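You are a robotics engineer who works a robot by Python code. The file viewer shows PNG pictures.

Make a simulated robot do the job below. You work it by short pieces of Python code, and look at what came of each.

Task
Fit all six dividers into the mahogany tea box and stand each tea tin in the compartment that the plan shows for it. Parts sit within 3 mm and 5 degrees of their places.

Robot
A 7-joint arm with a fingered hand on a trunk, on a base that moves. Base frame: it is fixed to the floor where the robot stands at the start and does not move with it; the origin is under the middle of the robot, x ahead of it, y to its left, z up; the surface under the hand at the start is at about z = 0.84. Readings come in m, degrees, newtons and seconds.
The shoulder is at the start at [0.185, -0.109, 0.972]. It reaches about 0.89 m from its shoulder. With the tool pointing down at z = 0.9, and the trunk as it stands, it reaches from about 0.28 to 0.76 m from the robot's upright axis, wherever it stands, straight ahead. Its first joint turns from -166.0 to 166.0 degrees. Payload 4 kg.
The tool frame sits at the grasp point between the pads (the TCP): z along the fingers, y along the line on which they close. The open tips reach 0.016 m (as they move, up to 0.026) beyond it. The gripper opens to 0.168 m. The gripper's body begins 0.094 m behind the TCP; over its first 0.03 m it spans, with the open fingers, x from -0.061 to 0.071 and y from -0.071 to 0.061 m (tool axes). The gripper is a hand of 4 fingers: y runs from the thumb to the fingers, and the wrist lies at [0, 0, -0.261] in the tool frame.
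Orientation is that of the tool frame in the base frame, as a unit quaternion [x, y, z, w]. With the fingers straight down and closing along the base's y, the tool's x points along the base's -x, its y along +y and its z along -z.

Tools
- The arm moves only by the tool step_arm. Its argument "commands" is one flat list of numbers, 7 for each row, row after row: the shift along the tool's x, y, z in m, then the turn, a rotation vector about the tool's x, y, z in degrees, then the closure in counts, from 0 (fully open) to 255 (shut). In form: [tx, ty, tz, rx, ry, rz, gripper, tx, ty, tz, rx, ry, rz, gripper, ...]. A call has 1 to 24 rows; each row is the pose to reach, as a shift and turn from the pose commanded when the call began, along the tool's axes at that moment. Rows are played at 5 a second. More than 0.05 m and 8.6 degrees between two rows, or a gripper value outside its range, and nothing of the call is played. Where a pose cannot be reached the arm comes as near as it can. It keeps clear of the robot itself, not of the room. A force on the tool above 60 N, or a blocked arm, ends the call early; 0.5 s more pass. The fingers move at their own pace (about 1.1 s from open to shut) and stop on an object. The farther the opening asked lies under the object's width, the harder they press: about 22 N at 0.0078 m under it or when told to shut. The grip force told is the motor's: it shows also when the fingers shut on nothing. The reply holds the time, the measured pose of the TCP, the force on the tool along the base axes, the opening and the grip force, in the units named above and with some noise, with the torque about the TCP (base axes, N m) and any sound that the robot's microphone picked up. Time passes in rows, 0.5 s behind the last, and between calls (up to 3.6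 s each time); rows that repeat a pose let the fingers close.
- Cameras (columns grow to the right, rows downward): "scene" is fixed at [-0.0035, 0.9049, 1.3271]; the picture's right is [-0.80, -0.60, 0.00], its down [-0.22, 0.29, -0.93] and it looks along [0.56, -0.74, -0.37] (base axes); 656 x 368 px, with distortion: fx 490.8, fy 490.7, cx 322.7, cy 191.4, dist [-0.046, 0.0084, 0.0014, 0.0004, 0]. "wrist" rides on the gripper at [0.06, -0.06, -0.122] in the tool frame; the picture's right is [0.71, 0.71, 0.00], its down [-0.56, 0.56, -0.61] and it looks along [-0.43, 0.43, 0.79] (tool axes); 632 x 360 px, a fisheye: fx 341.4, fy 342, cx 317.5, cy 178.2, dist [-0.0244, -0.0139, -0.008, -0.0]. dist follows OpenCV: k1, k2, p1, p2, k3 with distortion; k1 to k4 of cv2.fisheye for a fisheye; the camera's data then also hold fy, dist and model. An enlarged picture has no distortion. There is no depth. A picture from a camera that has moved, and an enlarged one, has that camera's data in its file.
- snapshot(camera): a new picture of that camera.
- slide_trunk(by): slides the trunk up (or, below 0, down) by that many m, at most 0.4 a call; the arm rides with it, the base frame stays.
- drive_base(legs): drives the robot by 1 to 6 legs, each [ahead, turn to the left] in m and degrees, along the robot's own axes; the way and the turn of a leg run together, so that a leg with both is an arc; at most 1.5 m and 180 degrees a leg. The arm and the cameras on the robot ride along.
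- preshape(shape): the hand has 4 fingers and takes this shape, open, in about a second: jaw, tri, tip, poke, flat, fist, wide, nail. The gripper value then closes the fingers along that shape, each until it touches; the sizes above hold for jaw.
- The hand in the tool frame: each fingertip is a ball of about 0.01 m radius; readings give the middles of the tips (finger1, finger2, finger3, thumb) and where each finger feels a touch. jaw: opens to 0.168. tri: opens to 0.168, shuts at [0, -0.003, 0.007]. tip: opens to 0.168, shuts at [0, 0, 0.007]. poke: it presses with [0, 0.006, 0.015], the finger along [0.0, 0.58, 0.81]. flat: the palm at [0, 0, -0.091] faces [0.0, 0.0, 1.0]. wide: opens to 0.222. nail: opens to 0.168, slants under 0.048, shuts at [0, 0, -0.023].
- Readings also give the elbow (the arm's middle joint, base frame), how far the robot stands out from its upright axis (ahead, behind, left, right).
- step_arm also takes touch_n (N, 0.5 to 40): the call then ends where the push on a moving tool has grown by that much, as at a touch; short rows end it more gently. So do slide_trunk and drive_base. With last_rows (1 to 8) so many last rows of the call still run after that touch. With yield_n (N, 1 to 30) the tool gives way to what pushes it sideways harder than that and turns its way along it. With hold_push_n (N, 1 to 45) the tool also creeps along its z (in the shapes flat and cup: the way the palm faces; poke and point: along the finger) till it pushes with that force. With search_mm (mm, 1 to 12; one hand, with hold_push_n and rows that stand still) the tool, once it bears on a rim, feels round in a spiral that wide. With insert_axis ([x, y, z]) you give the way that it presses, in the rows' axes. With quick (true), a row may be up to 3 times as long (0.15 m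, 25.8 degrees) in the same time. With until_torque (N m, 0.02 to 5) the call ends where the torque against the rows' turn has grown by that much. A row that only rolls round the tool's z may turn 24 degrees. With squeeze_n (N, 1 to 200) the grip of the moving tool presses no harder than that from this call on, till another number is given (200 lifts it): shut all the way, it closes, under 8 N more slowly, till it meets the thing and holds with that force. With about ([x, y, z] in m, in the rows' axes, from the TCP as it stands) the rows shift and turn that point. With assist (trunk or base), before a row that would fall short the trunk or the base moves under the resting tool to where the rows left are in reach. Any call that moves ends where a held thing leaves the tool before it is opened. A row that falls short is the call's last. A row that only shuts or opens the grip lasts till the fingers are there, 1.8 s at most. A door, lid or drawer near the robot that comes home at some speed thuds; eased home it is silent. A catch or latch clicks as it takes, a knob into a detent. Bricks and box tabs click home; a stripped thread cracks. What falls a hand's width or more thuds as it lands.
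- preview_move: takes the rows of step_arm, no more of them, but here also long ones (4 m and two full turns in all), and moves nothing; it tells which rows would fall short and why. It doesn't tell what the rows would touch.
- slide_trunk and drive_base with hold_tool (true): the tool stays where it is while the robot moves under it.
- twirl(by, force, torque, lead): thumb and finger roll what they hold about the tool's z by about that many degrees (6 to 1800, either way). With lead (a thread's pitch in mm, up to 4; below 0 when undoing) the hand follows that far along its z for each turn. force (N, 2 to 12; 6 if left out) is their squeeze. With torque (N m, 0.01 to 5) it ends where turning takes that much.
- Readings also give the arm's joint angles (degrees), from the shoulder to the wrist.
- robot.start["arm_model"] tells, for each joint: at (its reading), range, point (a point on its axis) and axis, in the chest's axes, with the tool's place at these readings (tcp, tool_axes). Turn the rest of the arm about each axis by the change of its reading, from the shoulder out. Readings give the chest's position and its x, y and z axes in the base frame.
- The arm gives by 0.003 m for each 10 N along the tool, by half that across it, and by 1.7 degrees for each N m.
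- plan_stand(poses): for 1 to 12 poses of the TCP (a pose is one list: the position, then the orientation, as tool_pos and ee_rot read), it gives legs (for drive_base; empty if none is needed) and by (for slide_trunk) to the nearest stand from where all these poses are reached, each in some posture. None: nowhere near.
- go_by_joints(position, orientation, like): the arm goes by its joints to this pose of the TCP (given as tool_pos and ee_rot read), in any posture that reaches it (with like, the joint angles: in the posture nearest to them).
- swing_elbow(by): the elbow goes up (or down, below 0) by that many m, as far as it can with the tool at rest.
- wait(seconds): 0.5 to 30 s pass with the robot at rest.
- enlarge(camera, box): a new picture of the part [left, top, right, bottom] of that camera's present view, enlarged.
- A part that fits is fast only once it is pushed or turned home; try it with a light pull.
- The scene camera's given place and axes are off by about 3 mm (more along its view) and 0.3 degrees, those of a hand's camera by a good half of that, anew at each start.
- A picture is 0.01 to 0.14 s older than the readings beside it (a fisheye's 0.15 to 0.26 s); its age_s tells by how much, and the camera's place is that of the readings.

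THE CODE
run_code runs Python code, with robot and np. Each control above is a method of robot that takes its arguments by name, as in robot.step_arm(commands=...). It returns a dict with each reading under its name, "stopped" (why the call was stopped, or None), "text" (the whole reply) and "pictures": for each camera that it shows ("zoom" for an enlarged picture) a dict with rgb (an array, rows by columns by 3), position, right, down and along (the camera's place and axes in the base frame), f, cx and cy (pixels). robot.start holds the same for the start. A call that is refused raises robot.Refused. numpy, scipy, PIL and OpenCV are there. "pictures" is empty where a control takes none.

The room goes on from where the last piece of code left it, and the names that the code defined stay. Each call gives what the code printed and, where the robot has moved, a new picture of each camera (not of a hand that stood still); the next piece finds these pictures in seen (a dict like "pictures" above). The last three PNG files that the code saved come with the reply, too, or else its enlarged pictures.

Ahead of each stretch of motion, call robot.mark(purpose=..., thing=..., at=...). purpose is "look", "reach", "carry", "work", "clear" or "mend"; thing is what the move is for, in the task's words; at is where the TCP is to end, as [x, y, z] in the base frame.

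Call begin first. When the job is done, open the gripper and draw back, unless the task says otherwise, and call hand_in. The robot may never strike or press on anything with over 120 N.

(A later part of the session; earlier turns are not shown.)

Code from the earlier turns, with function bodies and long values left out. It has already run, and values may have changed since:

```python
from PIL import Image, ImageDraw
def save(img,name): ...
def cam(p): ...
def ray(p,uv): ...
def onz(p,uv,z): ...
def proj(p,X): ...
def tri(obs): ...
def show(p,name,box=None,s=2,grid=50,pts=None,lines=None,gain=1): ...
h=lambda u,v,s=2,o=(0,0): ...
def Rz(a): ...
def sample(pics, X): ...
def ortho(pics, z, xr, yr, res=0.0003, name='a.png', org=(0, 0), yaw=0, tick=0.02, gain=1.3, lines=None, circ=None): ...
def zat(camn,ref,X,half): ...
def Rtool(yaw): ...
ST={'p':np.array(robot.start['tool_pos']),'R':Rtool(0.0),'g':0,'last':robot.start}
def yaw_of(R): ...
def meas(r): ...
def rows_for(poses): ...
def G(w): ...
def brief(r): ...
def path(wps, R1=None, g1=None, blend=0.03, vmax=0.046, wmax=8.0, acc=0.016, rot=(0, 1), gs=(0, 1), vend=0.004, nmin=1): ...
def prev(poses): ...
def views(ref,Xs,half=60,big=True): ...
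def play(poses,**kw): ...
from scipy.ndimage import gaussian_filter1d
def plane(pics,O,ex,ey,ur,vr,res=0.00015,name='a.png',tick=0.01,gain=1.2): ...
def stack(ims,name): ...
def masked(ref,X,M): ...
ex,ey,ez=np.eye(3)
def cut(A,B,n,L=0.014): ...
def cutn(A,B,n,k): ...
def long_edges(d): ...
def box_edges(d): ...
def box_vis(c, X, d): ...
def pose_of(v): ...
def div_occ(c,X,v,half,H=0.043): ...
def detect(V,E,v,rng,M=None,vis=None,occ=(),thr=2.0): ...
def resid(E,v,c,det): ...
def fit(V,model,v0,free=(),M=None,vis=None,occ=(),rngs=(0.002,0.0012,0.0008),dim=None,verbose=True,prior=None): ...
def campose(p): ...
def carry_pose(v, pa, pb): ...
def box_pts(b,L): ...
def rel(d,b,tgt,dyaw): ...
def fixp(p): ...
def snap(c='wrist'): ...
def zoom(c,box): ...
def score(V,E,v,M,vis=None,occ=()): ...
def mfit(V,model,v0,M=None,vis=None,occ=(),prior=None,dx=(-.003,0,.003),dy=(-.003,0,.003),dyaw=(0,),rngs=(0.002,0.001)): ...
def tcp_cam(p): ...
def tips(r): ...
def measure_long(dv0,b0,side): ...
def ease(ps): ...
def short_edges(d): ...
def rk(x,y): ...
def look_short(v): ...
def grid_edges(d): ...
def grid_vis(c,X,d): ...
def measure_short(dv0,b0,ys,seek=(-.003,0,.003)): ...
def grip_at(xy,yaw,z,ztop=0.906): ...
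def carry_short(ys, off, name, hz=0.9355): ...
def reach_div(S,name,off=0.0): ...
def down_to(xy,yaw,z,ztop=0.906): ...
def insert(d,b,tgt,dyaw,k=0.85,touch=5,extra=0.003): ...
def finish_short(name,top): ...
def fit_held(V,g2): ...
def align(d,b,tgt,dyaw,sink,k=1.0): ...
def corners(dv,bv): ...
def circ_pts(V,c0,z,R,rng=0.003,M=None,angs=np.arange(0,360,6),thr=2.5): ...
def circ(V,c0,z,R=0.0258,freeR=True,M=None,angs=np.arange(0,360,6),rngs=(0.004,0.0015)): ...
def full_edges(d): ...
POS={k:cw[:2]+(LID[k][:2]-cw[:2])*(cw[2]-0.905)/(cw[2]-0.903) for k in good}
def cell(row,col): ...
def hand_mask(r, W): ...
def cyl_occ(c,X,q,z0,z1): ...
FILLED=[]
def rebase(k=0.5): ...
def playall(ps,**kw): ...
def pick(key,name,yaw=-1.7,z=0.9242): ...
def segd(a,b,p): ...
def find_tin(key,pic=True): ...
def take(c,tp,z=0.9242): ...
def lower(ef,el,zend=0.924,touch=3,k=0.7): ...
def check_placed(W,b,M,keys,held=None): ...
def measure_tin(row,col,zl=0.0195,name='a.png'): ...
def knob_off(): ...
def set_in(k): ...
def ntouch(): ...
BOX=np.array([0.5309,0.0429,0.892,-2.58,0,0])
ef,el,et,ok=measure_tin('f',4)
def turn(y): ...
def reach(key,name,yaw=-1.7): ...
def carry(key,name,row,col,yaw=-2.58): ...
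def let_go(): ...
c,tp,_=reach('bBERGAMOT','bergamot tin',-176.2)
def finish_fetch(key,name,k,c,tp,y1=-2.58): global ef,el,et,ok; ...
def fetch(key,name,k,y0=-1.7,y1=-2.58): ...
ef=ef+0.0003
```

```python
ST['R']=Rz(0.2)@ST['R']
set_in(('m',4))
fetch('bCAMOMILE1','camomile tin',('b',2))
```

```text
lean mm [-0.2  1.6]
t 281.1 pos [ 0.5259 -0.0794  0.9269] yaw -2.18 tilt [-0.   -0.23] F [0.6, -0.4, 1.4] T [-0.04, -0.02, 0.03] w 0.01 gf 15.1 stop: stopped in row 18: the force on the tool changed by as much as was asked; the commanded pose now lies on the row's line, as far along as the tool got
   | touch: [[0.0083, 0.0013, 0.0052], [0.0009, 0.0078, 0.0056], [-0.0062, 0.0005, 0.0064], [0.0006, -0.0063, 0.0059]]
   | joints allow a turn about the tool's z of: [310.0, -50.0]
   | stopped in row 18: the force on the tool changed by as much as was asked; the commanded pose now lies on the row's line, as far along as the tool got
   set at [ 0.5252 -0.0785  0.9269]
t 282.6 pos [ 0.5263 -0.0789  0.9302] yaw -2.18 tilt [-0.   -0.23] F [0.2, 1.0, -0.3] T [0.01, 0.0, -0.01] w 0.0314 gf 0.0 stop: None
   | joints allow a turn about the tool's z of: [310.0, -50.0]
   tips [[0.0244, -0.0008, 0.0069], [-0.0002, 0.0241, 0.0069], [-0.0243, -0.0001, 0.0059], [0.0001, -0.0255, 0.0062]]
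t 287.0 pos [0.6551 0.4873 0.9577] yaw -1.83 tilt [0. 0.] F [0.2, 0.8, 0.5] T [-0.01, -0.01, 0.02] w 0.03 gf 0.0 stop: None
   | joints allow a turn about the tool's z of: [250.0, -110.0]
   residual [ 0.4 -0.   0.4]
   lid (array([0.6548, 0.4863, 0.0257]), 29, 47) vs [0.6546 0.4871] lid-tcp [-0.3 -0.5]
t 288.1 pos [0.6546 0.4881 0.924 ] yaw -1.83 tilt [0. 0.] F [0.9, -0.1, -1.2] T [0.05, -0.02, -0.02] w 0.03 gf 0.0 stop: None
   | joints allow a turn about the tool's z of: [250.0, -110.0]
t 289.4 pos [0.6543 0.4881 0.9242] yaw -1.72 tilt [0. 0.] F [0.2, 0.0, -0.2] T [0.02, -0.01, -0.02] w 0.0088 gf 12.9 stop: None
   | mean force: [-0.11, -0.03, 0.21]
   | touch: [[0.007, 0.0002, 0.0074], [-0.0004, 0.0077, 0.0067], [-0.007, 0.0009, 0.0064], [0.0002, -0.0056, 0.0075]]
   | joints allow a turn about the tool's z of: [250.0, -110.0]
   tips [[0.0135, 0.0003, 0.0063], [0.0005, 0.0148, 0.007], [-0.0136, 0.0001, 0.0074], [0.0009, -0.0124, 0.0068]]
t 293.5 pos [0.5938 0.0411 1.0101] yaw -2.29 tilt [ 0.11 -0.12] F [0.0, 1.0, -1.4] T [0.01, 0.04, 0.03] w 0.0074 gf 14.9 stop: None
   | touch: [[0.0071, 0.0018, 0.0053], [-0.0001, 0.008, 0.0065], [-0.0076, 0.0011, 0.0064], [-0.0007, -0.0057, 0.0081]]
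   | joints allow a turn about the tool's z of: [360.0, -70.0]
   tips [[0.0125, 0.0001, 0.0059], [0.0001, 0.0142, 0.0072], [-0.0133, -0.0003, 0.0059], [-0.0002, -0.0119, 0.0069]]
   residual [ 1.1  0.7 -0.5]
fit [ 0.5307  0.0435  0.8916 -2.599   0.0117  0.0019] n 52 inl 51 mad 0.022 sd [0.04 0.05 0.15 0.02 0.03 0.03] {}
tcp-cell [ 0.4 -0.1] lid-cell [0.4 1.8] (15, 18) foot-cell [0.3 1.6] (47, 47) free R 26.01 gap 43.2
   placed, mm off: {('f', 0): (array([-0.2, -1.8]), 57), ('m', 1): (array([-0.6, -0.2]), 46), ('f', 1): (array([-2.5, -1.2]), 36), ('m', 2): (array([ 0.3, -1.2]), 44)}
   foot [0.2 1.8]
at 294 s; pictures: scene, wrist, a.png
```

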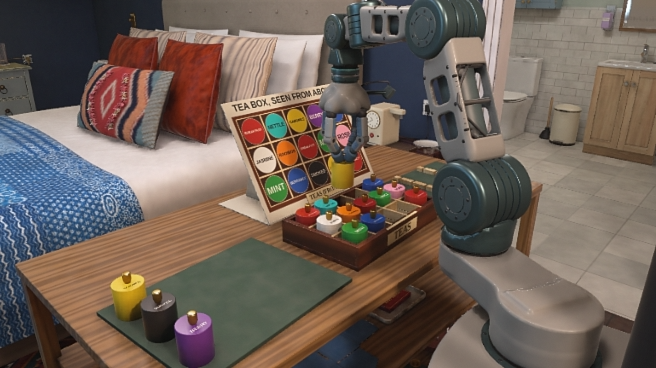

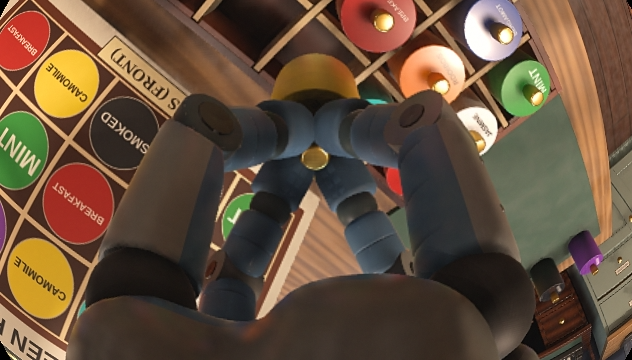

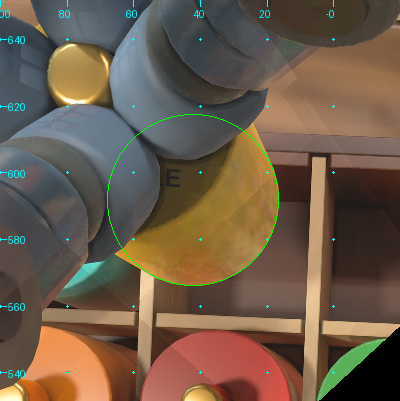

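```python
set_in(('b',2))
fetch('fBERRY','berry tin',('b',3))
```

```text
lean mm [ 0.4 -0.8]
t 297.8 pos [0.5919 0.0383 0.9254] yaw -2.29 tilt [ 0.11 -0.12] F [0.6, 0.2, 1.1] T [-0.02, 0.0, -0.02] w 0.0082 gf 15.2 stop: stopped in row 18: the force on the tool changed by as much as was asked; the commanded pose now lies on the row's line, as far along as the tool got
   | touch: [[0.0071, 0.001, 0.0052], [0.0002, 0.0087, 0.0071], [-0.0077, 0.0011, 0.0061], [-0.0001, -0.0062, 0.007]]
   | joints allow a turn about the tool's z of: [300.0, -70.0]
   | stopped in row 18: the force on the tool changed by as much as was asked; the commanded pose now lies on the row's line, as far along as the tool got
   set at [0.592  0.0385 0.9254]
t 299.3 pos [0.5911 0.0387 0.9293] yaw -2.41 tilt [ 0.11 -0.23] F [0.0, 0.1, 0.4] T [0.0, -0.02, 0.01] w 0.031 gf 0.1 stop: None
   | joints allow a turn about the tool's z of: [300.0, -70.0]
   tips [[0.0249, 0.0006, 0.0055], [-0.0001, 0.0244, 0.0077], [-0.0241, -0.0009, 0.0068], [-0.0003, -0.0253, 0.0072]]
t 303.3 pos [0.4866 0.5619 0.9583] yaw -1.95 tilt [-0.   -0.23] F [0.0, 0.9, -0.5] T [0.0, 0.03, 0.0] w 0.0312 gf 0.0 stop: None
   | joints allow a turn about the tool's z of: [240.0, -130.0]
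   residual [ 1.  -0.8  1.4]
   lid (array([0.4866, 0.5624, 0.0257]), 42, 48) vs [0.4857 0.563 ] lid-tcp [-0.1 -0.1]
t 304.5 pos [0.4865 0.5633 0.9245] yaw -1.95 tilt [-0.   -0.11] F [-0.3, 0.4, 0.1] T [-0.03, -0.03, 0.02] w 0.0312 gf 0.0 stop: None
   | joints allow a turn about the tool's z of: [240.0, -130.0]
t 305.8 pos [0.4865 0.5632 0.9247] yaw -1.95 tilt [-0.   -0.23] F [0.2, -0.2, -0.7] T [-0.03, -0.01, -0.05] w 0.0117 gf 10.3 stop: None
   | mean force: [0.03, -0.09, 0.21]
   | touch: [[0.0065, -0.0006, 0.0069], [-0.0002, 0.0069, 0.0068], [-0.0066, -0.0001, 0.0071], [-0.0013, -0.0073, 0.0063]]
   | joints allow a turn about the tool's z of: [240.0, -130.0]
   tips [[0.0148, -0.0004, 0.0073], [0.0002, 0.0162, 0.0061], [-0.0159, 0.0, 0.007], [-0.0002, -0.0162, 0.0071]]
t 310.5 pos [ 0.5868 -0.0225  1.012 ] yaw -2.75 tilt [0.12 0.11] F [0.1, -0.2, -1.3] T [0.01, 0.0, -0.01] w 0.0092 gf 15.6 stop: None
   | touch: [[0.0068, 0.0005, 0.0056], [0.0001, 0.0063, 0.0069], [-0.0068, 0.0005, 0.0072], [-0.0001, -0.007, 0.0062]]
   | joints allow a turn about the tool's z of: [360.0, -60.0]
   tips [[0.0134, 0.0004, 0.0065], [-0.0008, 0.0131, 0.0053], [-0.0129, 0.0005, 0.0069], [0.0002, -0.0134, 0.0063]]
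   residual [-2.3 -1.7  0.6]
fit [ 0.5309  0.043   0.8915 -2.683   0.018   0.0177] n 63 inl 67 mad 0.015 sd [0.04 0.04 0.12 0.02 0.03 0.03] {}
tcp-cell [-2.1 -1.6] lid-cell [-2.2 -0.6] (17, 19) foot-cell [-4.  -1.9] (47, 47) free R 26.19 gap 43.9
   placed, mm off: {('f', 0): (array([-0.1, -1.6]), 71), ('f', 1): (array([-1.7, -2. ]), 62), ('m', 2): (array([ 0.8, -0.2]), 38), ('m', 3): (array([0.1, 0.2]), 56), ('b', 4): (array([-0.9, -0.5]), 77)}
   foot [-4.  -1.9]
at 311 s; pictures: scene, wrist, a.png
```

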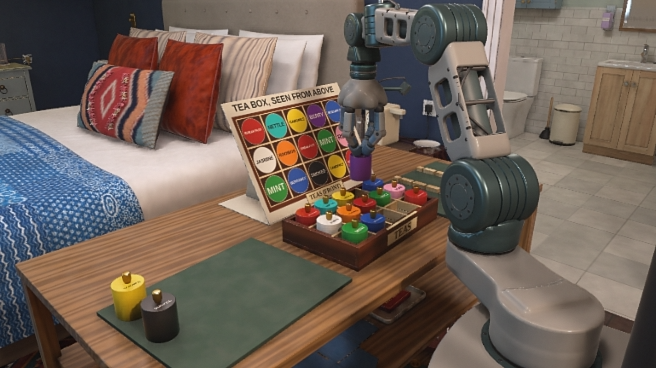

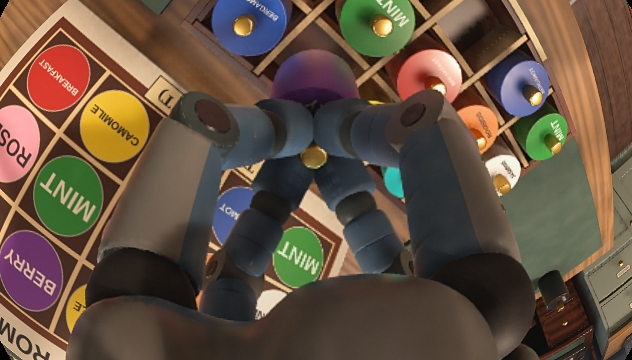

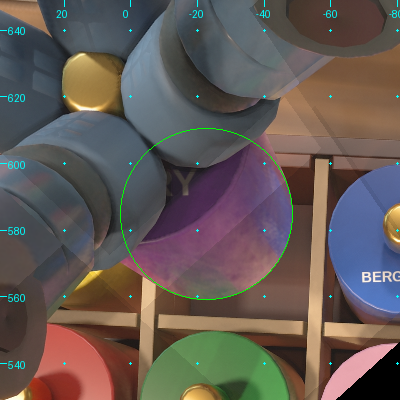

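```python
d=np.array([0.0006,0.0003]);ef=ef+d;et=et+d
set_in(('b',3))
fetch('mSMOKED','smoked tin',('f',2))
```

```text
lean mm [ 1.5 -0. ]
t 314.9 pos [ 0.5918 -0.02    0.9257] yaw -2.75 tilt [ 0.11 -0.  ] F [-0.2, -0.5, 0.4] T [-0.04, -0.05, 0.03] w 0.0093 gf 14.9 stop: stopped in row 18: the force on the tool changed by as much as was asked; the commanded pose now lies on the row's line, as far along as the tool got
   | touch: [[0.0067, 0.0001, 0.0071], [-0.0001, 0.0071, 0.0057], [-0.0067, 0.0, 0.0069], [-0.0004, -0.0074, 0.0059]]
   | joints allow a turn about the tool's z of: [300.0, -60.0]
   | stopped in row 18: the force on the tool changed by as much as was asked; the commanded pose now lies on the row's line, as far along as the tool got
   set at [ 0.5912 -0.0202  0.9257]
t 316.3 pos [ 0.5911 -0.0195  0.9296] yaw -2.75 tilt [0.12 0.11] F [0.2, 0.1, 0.8] T [-0.05, -0.01, 0.02] w 0.0302 gf 0.1 stop: None
   | joints allow a turn about the tool's z of: [300.0, -60.0]
   tips [[0.025, -0.0003, 0.0061], [-0.0001, 0.025, 0.0063], [-0.0242, -0.0005, 0.007], [-0.0004, -0.0254, 0.0078]]
t 320.7 pos [0.571  0.561  0.9586] yaw -1.95 tilt [0. 0.] F [0.7, 0.7, 0.7] T [0.0, -0.03, -0.01] w 0.0302 gf 0.0 stop: None
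   | joints allow a turn about the tool's z of: [240.0, -120.0]
   residual [0.5 0.3 1.4]
   lid (array([0.5725, 0.5594, 0.0257]), 27, 47) vs [0.5711 0.5604] lid-tcp [ 0.3 -0.9]
t 321.8 pos [0.5727 0.5604 0.9272] yaw -1.95 tilt [0. 0.] F [-0.5, 0.1, -0.2] T [0.01, -0.01, -0.03] w 0.0302 gf 0.1 stop: None
   | joints allow a turn about the tool's z of: [240.0, -120.0]
t 323.1 pos [0.5731 0.5601 0.9267] yaw -1.95 tilt [0. 0.] F [0.4, 0.2, 0.4] T [-0.01, 0.02, -0.03] w 0.0094 gf 14.7 stop: None
   | mean force: [-0.03, -0.32, 0.58]
   | touch: [[0.008, -0.0014, 0.0072], [0.0006, 0.0062, 0.0067], [-0.0055, 0.0003, 0.0073], [0.0009, -0.0071, 0.0063]]
   | joints allow a turn about the tool's z of: [240.0, -120.0]
   tips [[0.0151, 0.0, 0.0059], [0.0004, 0.013, 0.007], [-0.0136, 0.0009, 0.0066], [-0.0009, -0.0134, 0.0058]]
t 327.6 pos [0.4703 0.0466 1.0118] yaw -2.75 tilt [-0.11  0.  ] F [0.5, 0.0, -0.5] T [0.0, 0.0, -0.05] w 0.0106 gf 15.8 stop: None
   | touch: [[0.0081, -0.0005, 0.0059], [0.0013, 0.0068, 0.006], [-0.0053, -0.0014, 0.005], [0.0007, -0.0067, 0.0059]]
   | joints allow a turn about the tool's z of: [310.0, -60.0]
   tips [[0.0139, 0.0, 0.006], [-0.0004, 0.0128, 0.0058], [-0.0119, 0.0006, 0.007], [-0.0009, -0.0134, 0.0058]]
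   residual [-0.1  0.4  0.7]
fit [ 0.5295  0.0416  0.8921 -2.5758  0.0092 -0.0015] n 47 inl 48 mad 0.015 sd [0.04 0.03 0.16 0.02 0.03 0.03] {}
tcp-cell [0.7 1.1] lid-cell [-1.4  1.7] (12, 22) foot-cell [-0.4 -0.2] (47, 47) free R 25.97 gap 43.6
   placed, mm off: {('b', 0): (array([-1.1, -0.4]), 55), ('m', 3): (array([0.3, 1.1]), 27), ('b', 4): (array([-1.8, -0.1]), 67), ('m', 4): (array([-2.2,  0.4]), 86)}
fit [ 0.5296  0.0417  0.8921 -2.5569  0.0086 -0.0011] n 47 inl 48 mad 0.016 sd [0.05 0.03 0.16 0.02 0.03 0.03] {}
tcp-cell [0.7 1.2] lid-cell [-0.6  1.1] (13, 22) foot-cell [-0.5 -0.1] (47, 47) free R 25.97 gap 43.5
   placed, mm off: {('b', 0): (array([-1.1, -0.3]), 52), ('m', 3): (array([0. , 1.2]), 35), ('b', 4): (array([-1.8, -0.1]), 65), ('m', 4): (array([-2.2,  0.4]), 86)}
   foot [-1.  -0.6]
at 328 s; pictures: scene, wrist, a.png
```

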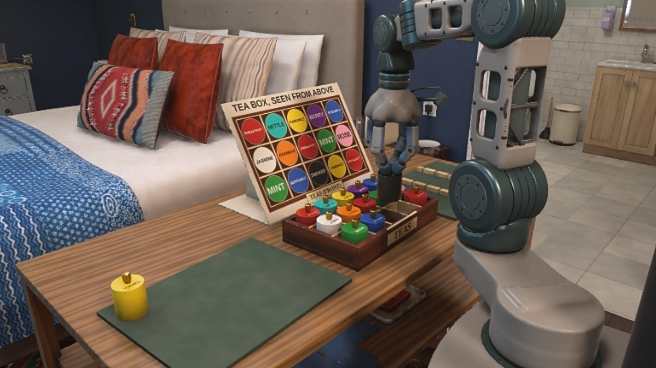

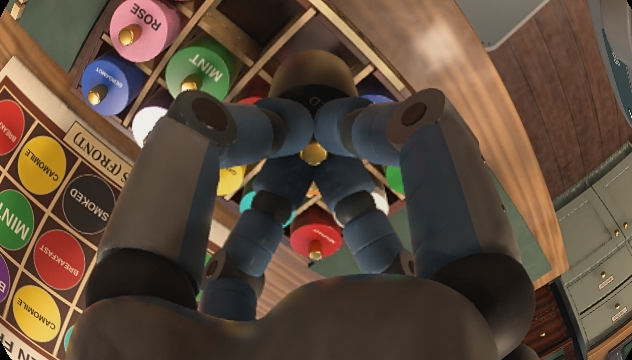

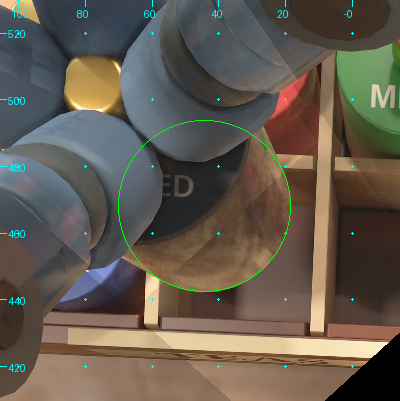

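```python
ef=np.array([-0.0005,-0.0001]);et=np.array([0.0007,0.0012])
set_in(('f',2))
fetch('bCAMOMILE2','camomile tin',('f',3))
```

```text
lean mm [-0.   0.8]
t 332.4 pos [0.4708 0.0463 0.927 ] yaw -2.75 tilt [-0.11  0.  ] F [0.0, 0.5, 0.6] T [0.05, -0.01, -0.04] w 0.011 gf 15.2 stop: stopped in row 18: the force on the tool changed by as much as was asked; the commanded pose now lies on the row's line, as far along as the tool got
   | touch: [[0.0073, -0.0013, 0.0052], [0.0015, 0.0062, 0.0055], [-0.006, -0.0011, 0.0067], [0.0008, -0.007, 0.0061]]
   | joints allow a turn about the tool's z of: [310.0, -60.0]
   | stopped in row 18: the force on the tool changed by as much as was asked; the commanded pose now lies on the row's line, as far along as the tool got
   set at [0.4702 0.0457 0.927 ]
t 333.9 pos [0.4712 0.0471 0.9323] yaw -2.75 tilt [-0.12 -0.11] F [1.3, 0.1, 0.5] T [0.0, -0.03, -0.02] w 0.0303 gf 0.0 stop: None
   | joints allow a turn about the tool's z of: [310.0, -60.0]
   tips [[0.0254, 0.0004, 0.0068], [-0.0002, 0.0251, 0.0064], [-0.0254, 0.0004, 0.0064], [0.0, -0.0244, 0.0075]]
t 338.0 pos [0.658  0.5593 0.9585] yaw -1.72 tilt [0.12 0.23] F [0.1, -0.3, 0.4] T [-0.02, -0.02, -0.02] w 0.0303 gf 0.0 stop: None
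   | joints allow a turn about the tool's z of: [240.0, -170.0]
   residual [1.1 1.  1.4]
   lid (array([0.6562, 0.5561, 0.0257]), 37, 49) vs [0.6566 0.5577] lid-tcp [-1.2 -2.1]
t 339.2 pos [0.6558 0.5578 0.9254] yaw -1.72 tilt [0.12 0.34] F [0.2, 0.3, -0.4] T [0.01, -0.02, 0.02] w 0.0303 gf 0.1 stop: None
   | joints allow a turn about the tool's z of: [240.0, -120.0]
t 340.5 pos [0.6557 0.5577 0.9257] yaw -1.72 tilt [0.12 0.23] F [0.5, -0.5, 0.3] T [-0.02, 0.0, -0.04] w 0.0087 gf 10.8 stop: None
   | mean force: [0.15, -0.13, 0.27]
   | touch: [[0.0055, -0.0001, 0.007], [-0.0011, 0.0069, 0.007], [-0.0082, 0.0003, 0.0069], [-0.0009, -0.0068, 0.0065]]
   | joints allow a turn about the tool's z of: [240.0, -120.0]
   tips [[0.0129, 0.0002, 0.0065], [-0.0005, 0.0131, 0.0067], [-0.0157, -0.0002, 0.006], [-0.0005, -0.0143, 0.0069]]
t 345.4 pos [ 0.4649 -0.0142  1.01  ] yaw -2.75 tilt [-0.11  0.12] F [0.1, -0.3, -1.7] T [0.0, 0.0, -0.03] w 0.0076 gf 15.5 stop: None
   | touch: [[0.0061, 0.0003, 0.0062], [-0.0018, 0.0072, 0.0066], [-0.0081, -0.0007, 0.0058], [-0.0008, -0.0072, 0.0068]]
   | joints allow a turn about the tool's z of: [310.0, -60.0]
   tips [[0.0124, -0.0002, 0.0058], [-0.0005, 0.0131, 0.0067], [-0.0136, -0.0009, 0.0064], [0.0002, -0.013, 0.0066]]
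   residual [-2.   0.5 -0.1]
fit [ 0.5303  0.042   0.8919 -2.4714 -0.003   0.0096] n 40 inl 38 mad 0.047 sd [0.06 0.04 0.14 0.02 0.03 0.03] {}
tcp-cell [-1.3  0.9] lid-cell [-0.3  1.2] (13, 18) foot-cell [-1.6  0.4] (47, 47) free R 26.03 gap 44.0
   placed, mm off: {('f', 4): (array([-0.8,  1.4]), 79), ('b', 1): (array([ 0.1, -1. ]), 66)}
   foot [-1.8 -0.1]
at 345 s; pictures: scene, wrist, a.png
```

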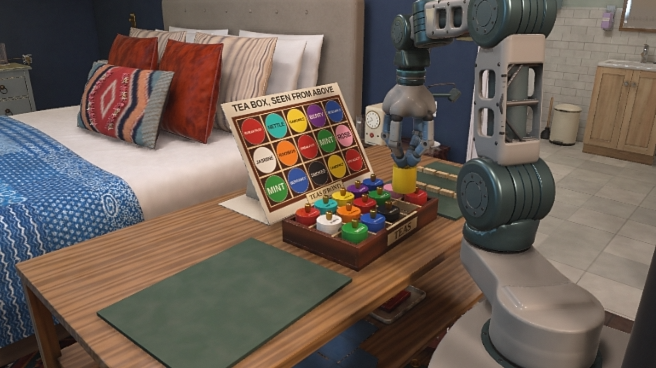

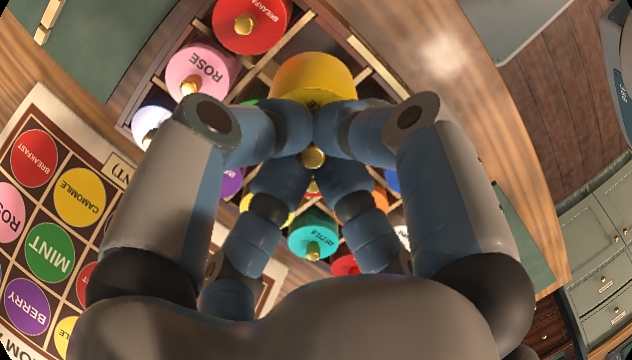

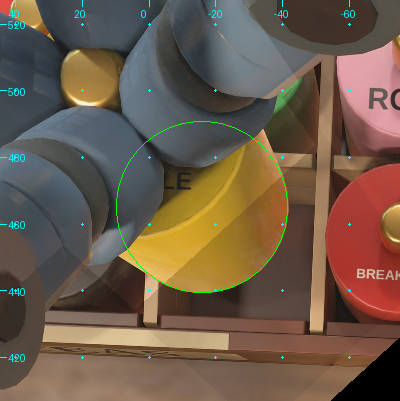

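```python
d=np.array([0.0004,-0.0001]);ef=ef+d;et=et+d
set_in(('f',3))
p0=ST['p'].copy();goal=(0.49,-0.035,1.12)
robot.mark(purpose='clear',thing='tea box',at=list(goal))
ps=ease(path([(p0[0],p0[1],1.0),goal],Rtool(-2.58),0,gs=(0.22,0.6),blend=0.03,vmax=0.025,acc=0.01))
r=play(ps);tips(r)
WF=snap()
VF=views(WF,[np.r_[cell(*k),0.905] for k in FILLED],40)
ortho(VF,0.908,(-0.115,0.115),(-0.18,0.18),res=0.00026,org=BOX[:2],yaw=BOX[3],gain=1.1)
zs=zoom('scene',[275,160,445,275]);show(zs,'b.png',s=2,grid=0,gain=1.2)
```

```text
lean mm [0.7 0.4]
t 349.7 pos [ 0.4664 -0.0146  0.9263] yaw -2.75 tilt [-0.11  0.12] F [0.2, -0.7, 1.3] T [0.0, 0.03, 0.01] w 0.008 gf 15.1 stop: stopped in row 18: the force on the tool changed by as much as was asked; the commanded pose now lies on the row's line, as far along as the tool got
   | touch: [[0.0064, 0.0002, 0.006], [-0.001, 0.0066, 0.0069], [-0.0074, 0.0001, 0.0052], [-0.0007, -0.0074, 0.0067]]
   | joints allow a turn about the tool's z of: [310.0, -60.0]
   | stopped in row 18: the force on the tool changed by as much as was asked; the commanded pose now lies on the row's line, as far along as the tool got
   set at [ 0.4674 -0.0151  0.9263]
t 351.0 pos [ 0.4672 -0.014   0.9292] yaw -2.75 tilt [-0.11  0.12] F [0.2, 0.1, 0.2] T [-0.01, -0.01, 0.01] w 0.0322 gf 0.1 stop: None
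   | joints allow a turn about the tool's z of: [310.0, -60.0]
   tips [[0.0243, 0.0002, 0.0057], [-0.0001, 0.0258, 0.0061], [-0.0247, -0.0005, 0.007], [0.0007, -0.0247, 0.0057]]
t 353.6 pos [ 0.4896 -0.0351  1.1205] yaw -2.75 tilt [-0.11  0.12] F [1.5, 1.0, -0.2] T [-0.02, -0.02, 0.0] w 0.1678 gf 0.0 stop: None
   | joints allow a turn about the tool's z of: [310.0, -50.0]
   tips [[0.0931, 0.0006, 0.0069], [0.0002, 0.0933, 0.0064], [-0.0945, -0.0006, 0.0061], [0.0001, -0.0936, 0.0069]]
at 354 s; pictures: scene, wrist, a.png, b.png
```

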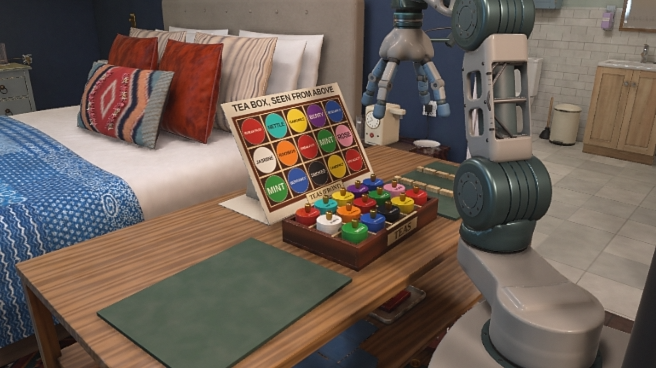

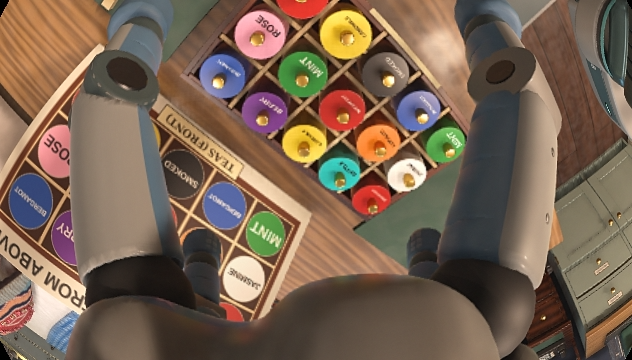

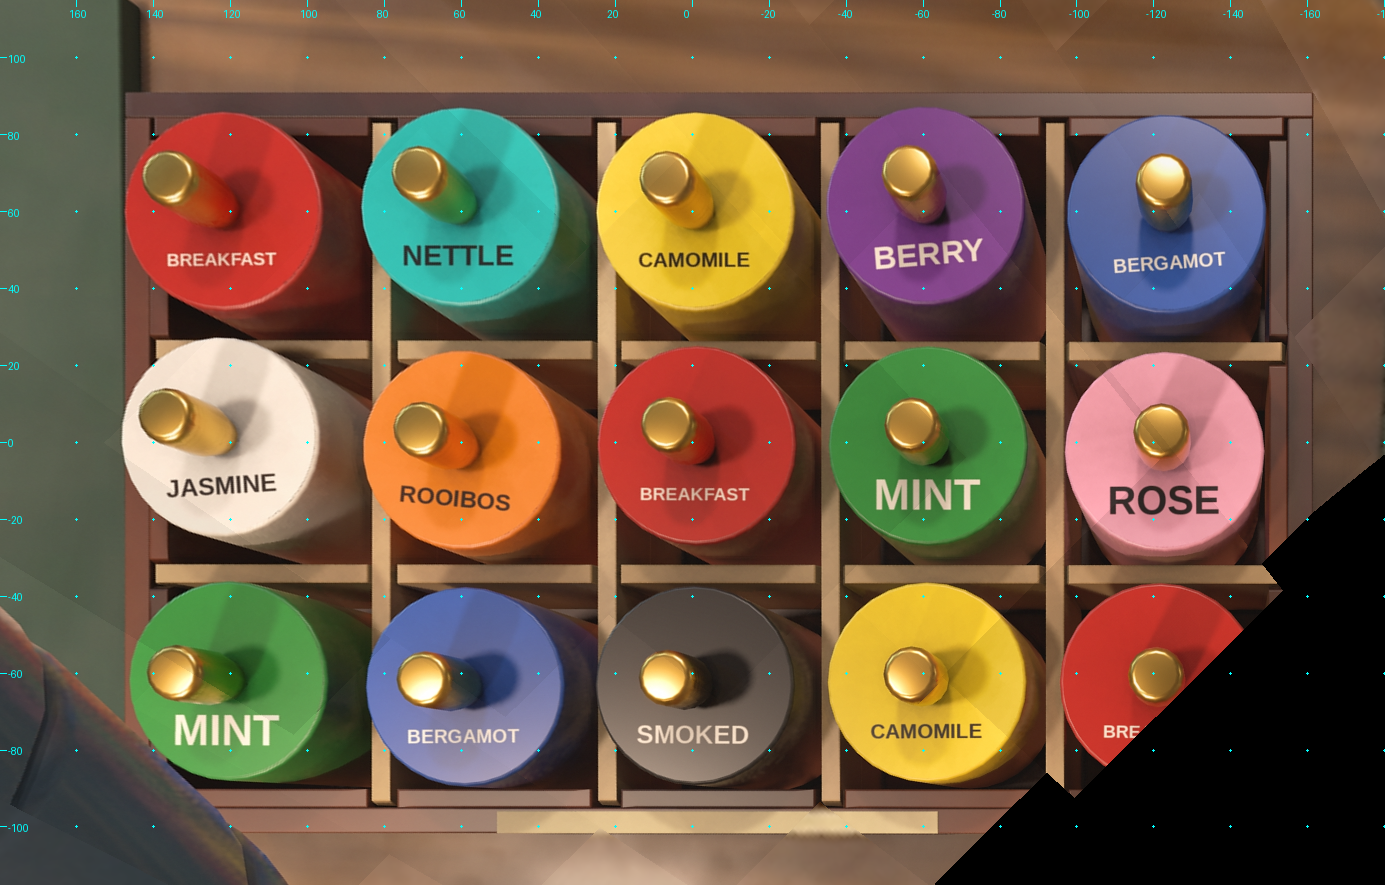

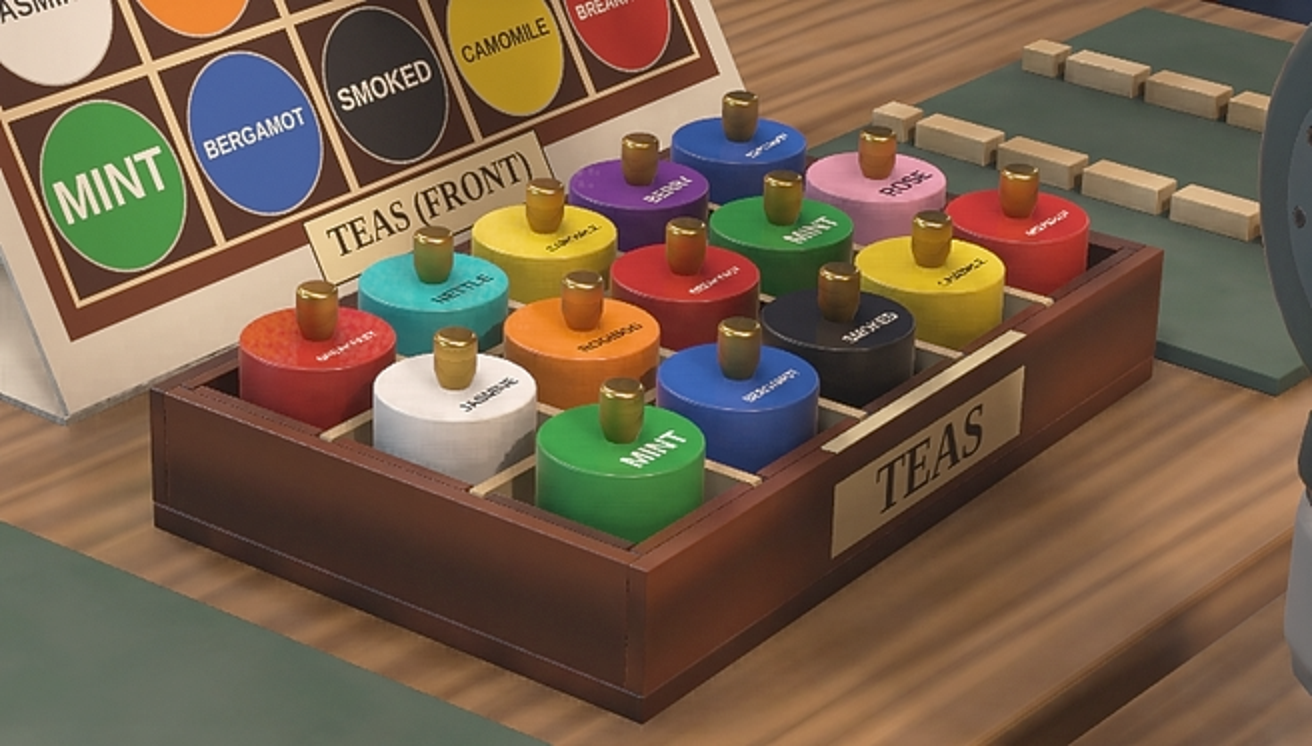

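```python
VF2=VF+views(WF,box_pts(BOX,[(0.095,y,0) for y in(-.14,-.07,0,.07,.14)]+[(-0.095,y,0) for y in(-.06,0,.06,.12)]+[(x,s*.155,0) for x in(-.04,.04) for s in(-1,1)]),45)[1:]
occ=[(lambda c,X,k=k:cyl_occ(c,X,cell(*k),0.88,0.91)) for k in FILLED]
bf=mfit(VF2,full_edges,BOX,vis=grid_vis,occ=occ,prior=[0,0,0.1,3,3,3],dx=(-.002,0,.002),dy=(-.002,0,.002))
cw=cam(WF)[0];res={}
for k in sorted(FILLED):
    qc=box_pts(bf,[({'b':1,'m':0,'f':-1}[k[0]]*0.061,0.122-0.061*k[1],0.016)])[0]
    c=circ(VF2,qc,qc[2],R=0.0257,freeR=True,angs=np.arange(0,360,4))
    off=(Rz(-bf[3])[:2,:2]@(c[0][:2]-qc[:2]))*1e3
    im=np.asarray(ortho(VF2,qc[2],(-0.022,-0.006),(-0.019,0.019),res=0.0001,org=c[0][:2],yaw=bf[3],name=None,tick=1,gain=1)).astype(float)[12:]
    g=np.linalg.norm(im-np.median(im.reshape(-1,3),0),axis=-1);yy,xx=np.nonzero(g>0.55*np.percentile(g,97));ok_=xx>25;yy,xx=yy[ok_],xx[ok_]
    A=np.arange(-10,10.01,0.1);sc=[(gaussian_filter1d(np.histogram(yy*np.cos(np.radians(a))+xx*np.sin(np.radians(a)),bins=np.arange(-100,300,.5))[0].astype(float),2,order=1)**2).sum() for a in A]
    print(k,'off',off.round(1),'|%.1f|'%np.linalg.norm(off),'R %.2f'%(c[0][2]*1e3),c[1],'label %.1f'%A[np.argmax(sc)])
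def top_edges(d):
    return [e for x in(.0025,-.0025) for e in cutn((x,-HALF,0),(x,HALF,0),ex,int(HALF/0.005))]
ims=[]
for box in([282,205,362,255],[345,195,425,245],[370,180,445,228]):
    ims.append(Image.fromarray(np.clip(255*(zoom('scene',box)['rgb']/255.)**(1/1.4),0,255).astype(np.uint8)))
stack(ims,'a.png')
```

```text
fit [ 0.5302  0.0423  0.8925 -2.6365 -0.0062  0.2034] n 111 inl 96 mad 0.086 sd [0.03 0.03 0.1  0.01 0.03 0.03] {}
('b', 0) off [-0.4  0.5] |0.7| R 25.65 82 label 0.8
('b', 1) off [ 0.7 -0. ] |0.7| R 25.69 82 label -0.0
('b', 2) off [-0.4 -0.1] |0.5| R 25.68 81 label 0.2
('b', 3) off [1.1 1.2] |1.7| R 25.63 84 label 4.8
('b', 4) off [-0.9 -0.5] |1.0| R 25.72 74 label 4.1
('f', 0) off [-0.5 -1.2] |1.3| R 25.60 75 label -0.2
('f', 1) off [-1.6 -1.3] |2.1| R 25.35 72 label 0.4
('f', 2) off [-1.2  0. ] |1.2| R 25.26 80 label -0.2
('f', 3) off [-0.7  0.5] |0.9| R 25.69 83 label 0.2
('f', 4) off [-0.8  1.2] |1.4| R 25.79 51 label -0.1
('m', 0) off [1.8 1. ] |2.1| R 25.72 83 label 3.7
('m', 1) off [-1.4 -0.6] |1.6| R 25.63 83 label -5.1
('m', 2) off [-0.2 -0.5] |0.5| R 25.59 80 label -0.1
('m', 3) off [-0.1  0.4] |0.4| R 25.59 84 label 0.1
('m', 4) off [-1.6 -0. ] |1.6| R 25.74 86 label 0.3
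at 354 s; pictures: a.png
```

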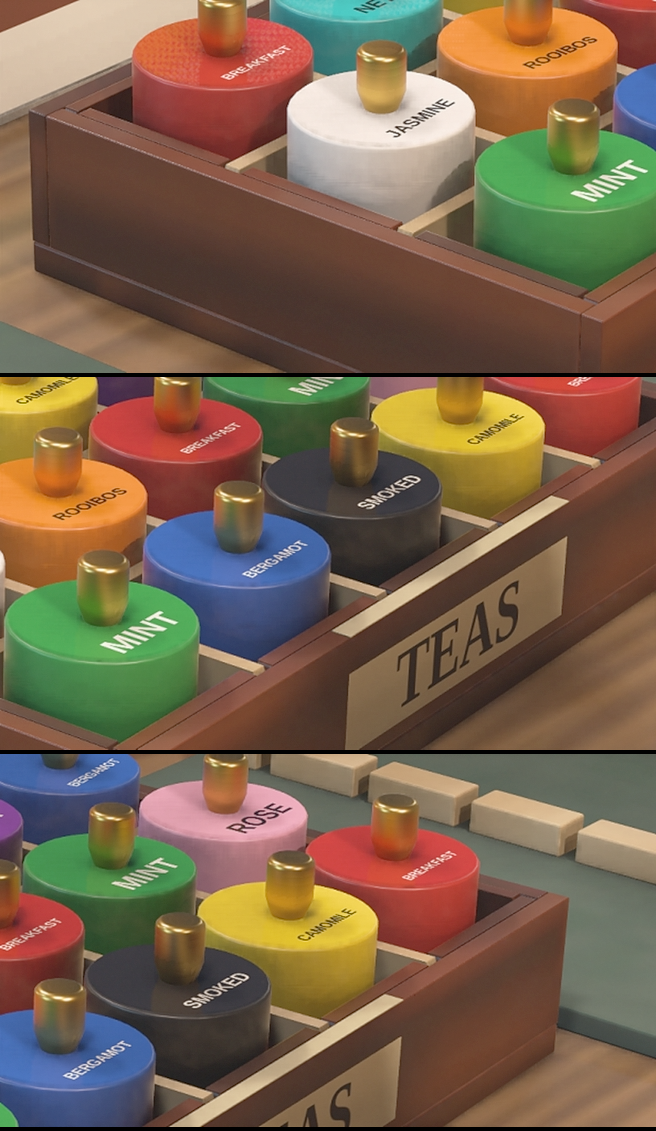

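Request:
hand_in()

```text
Handed in.
```

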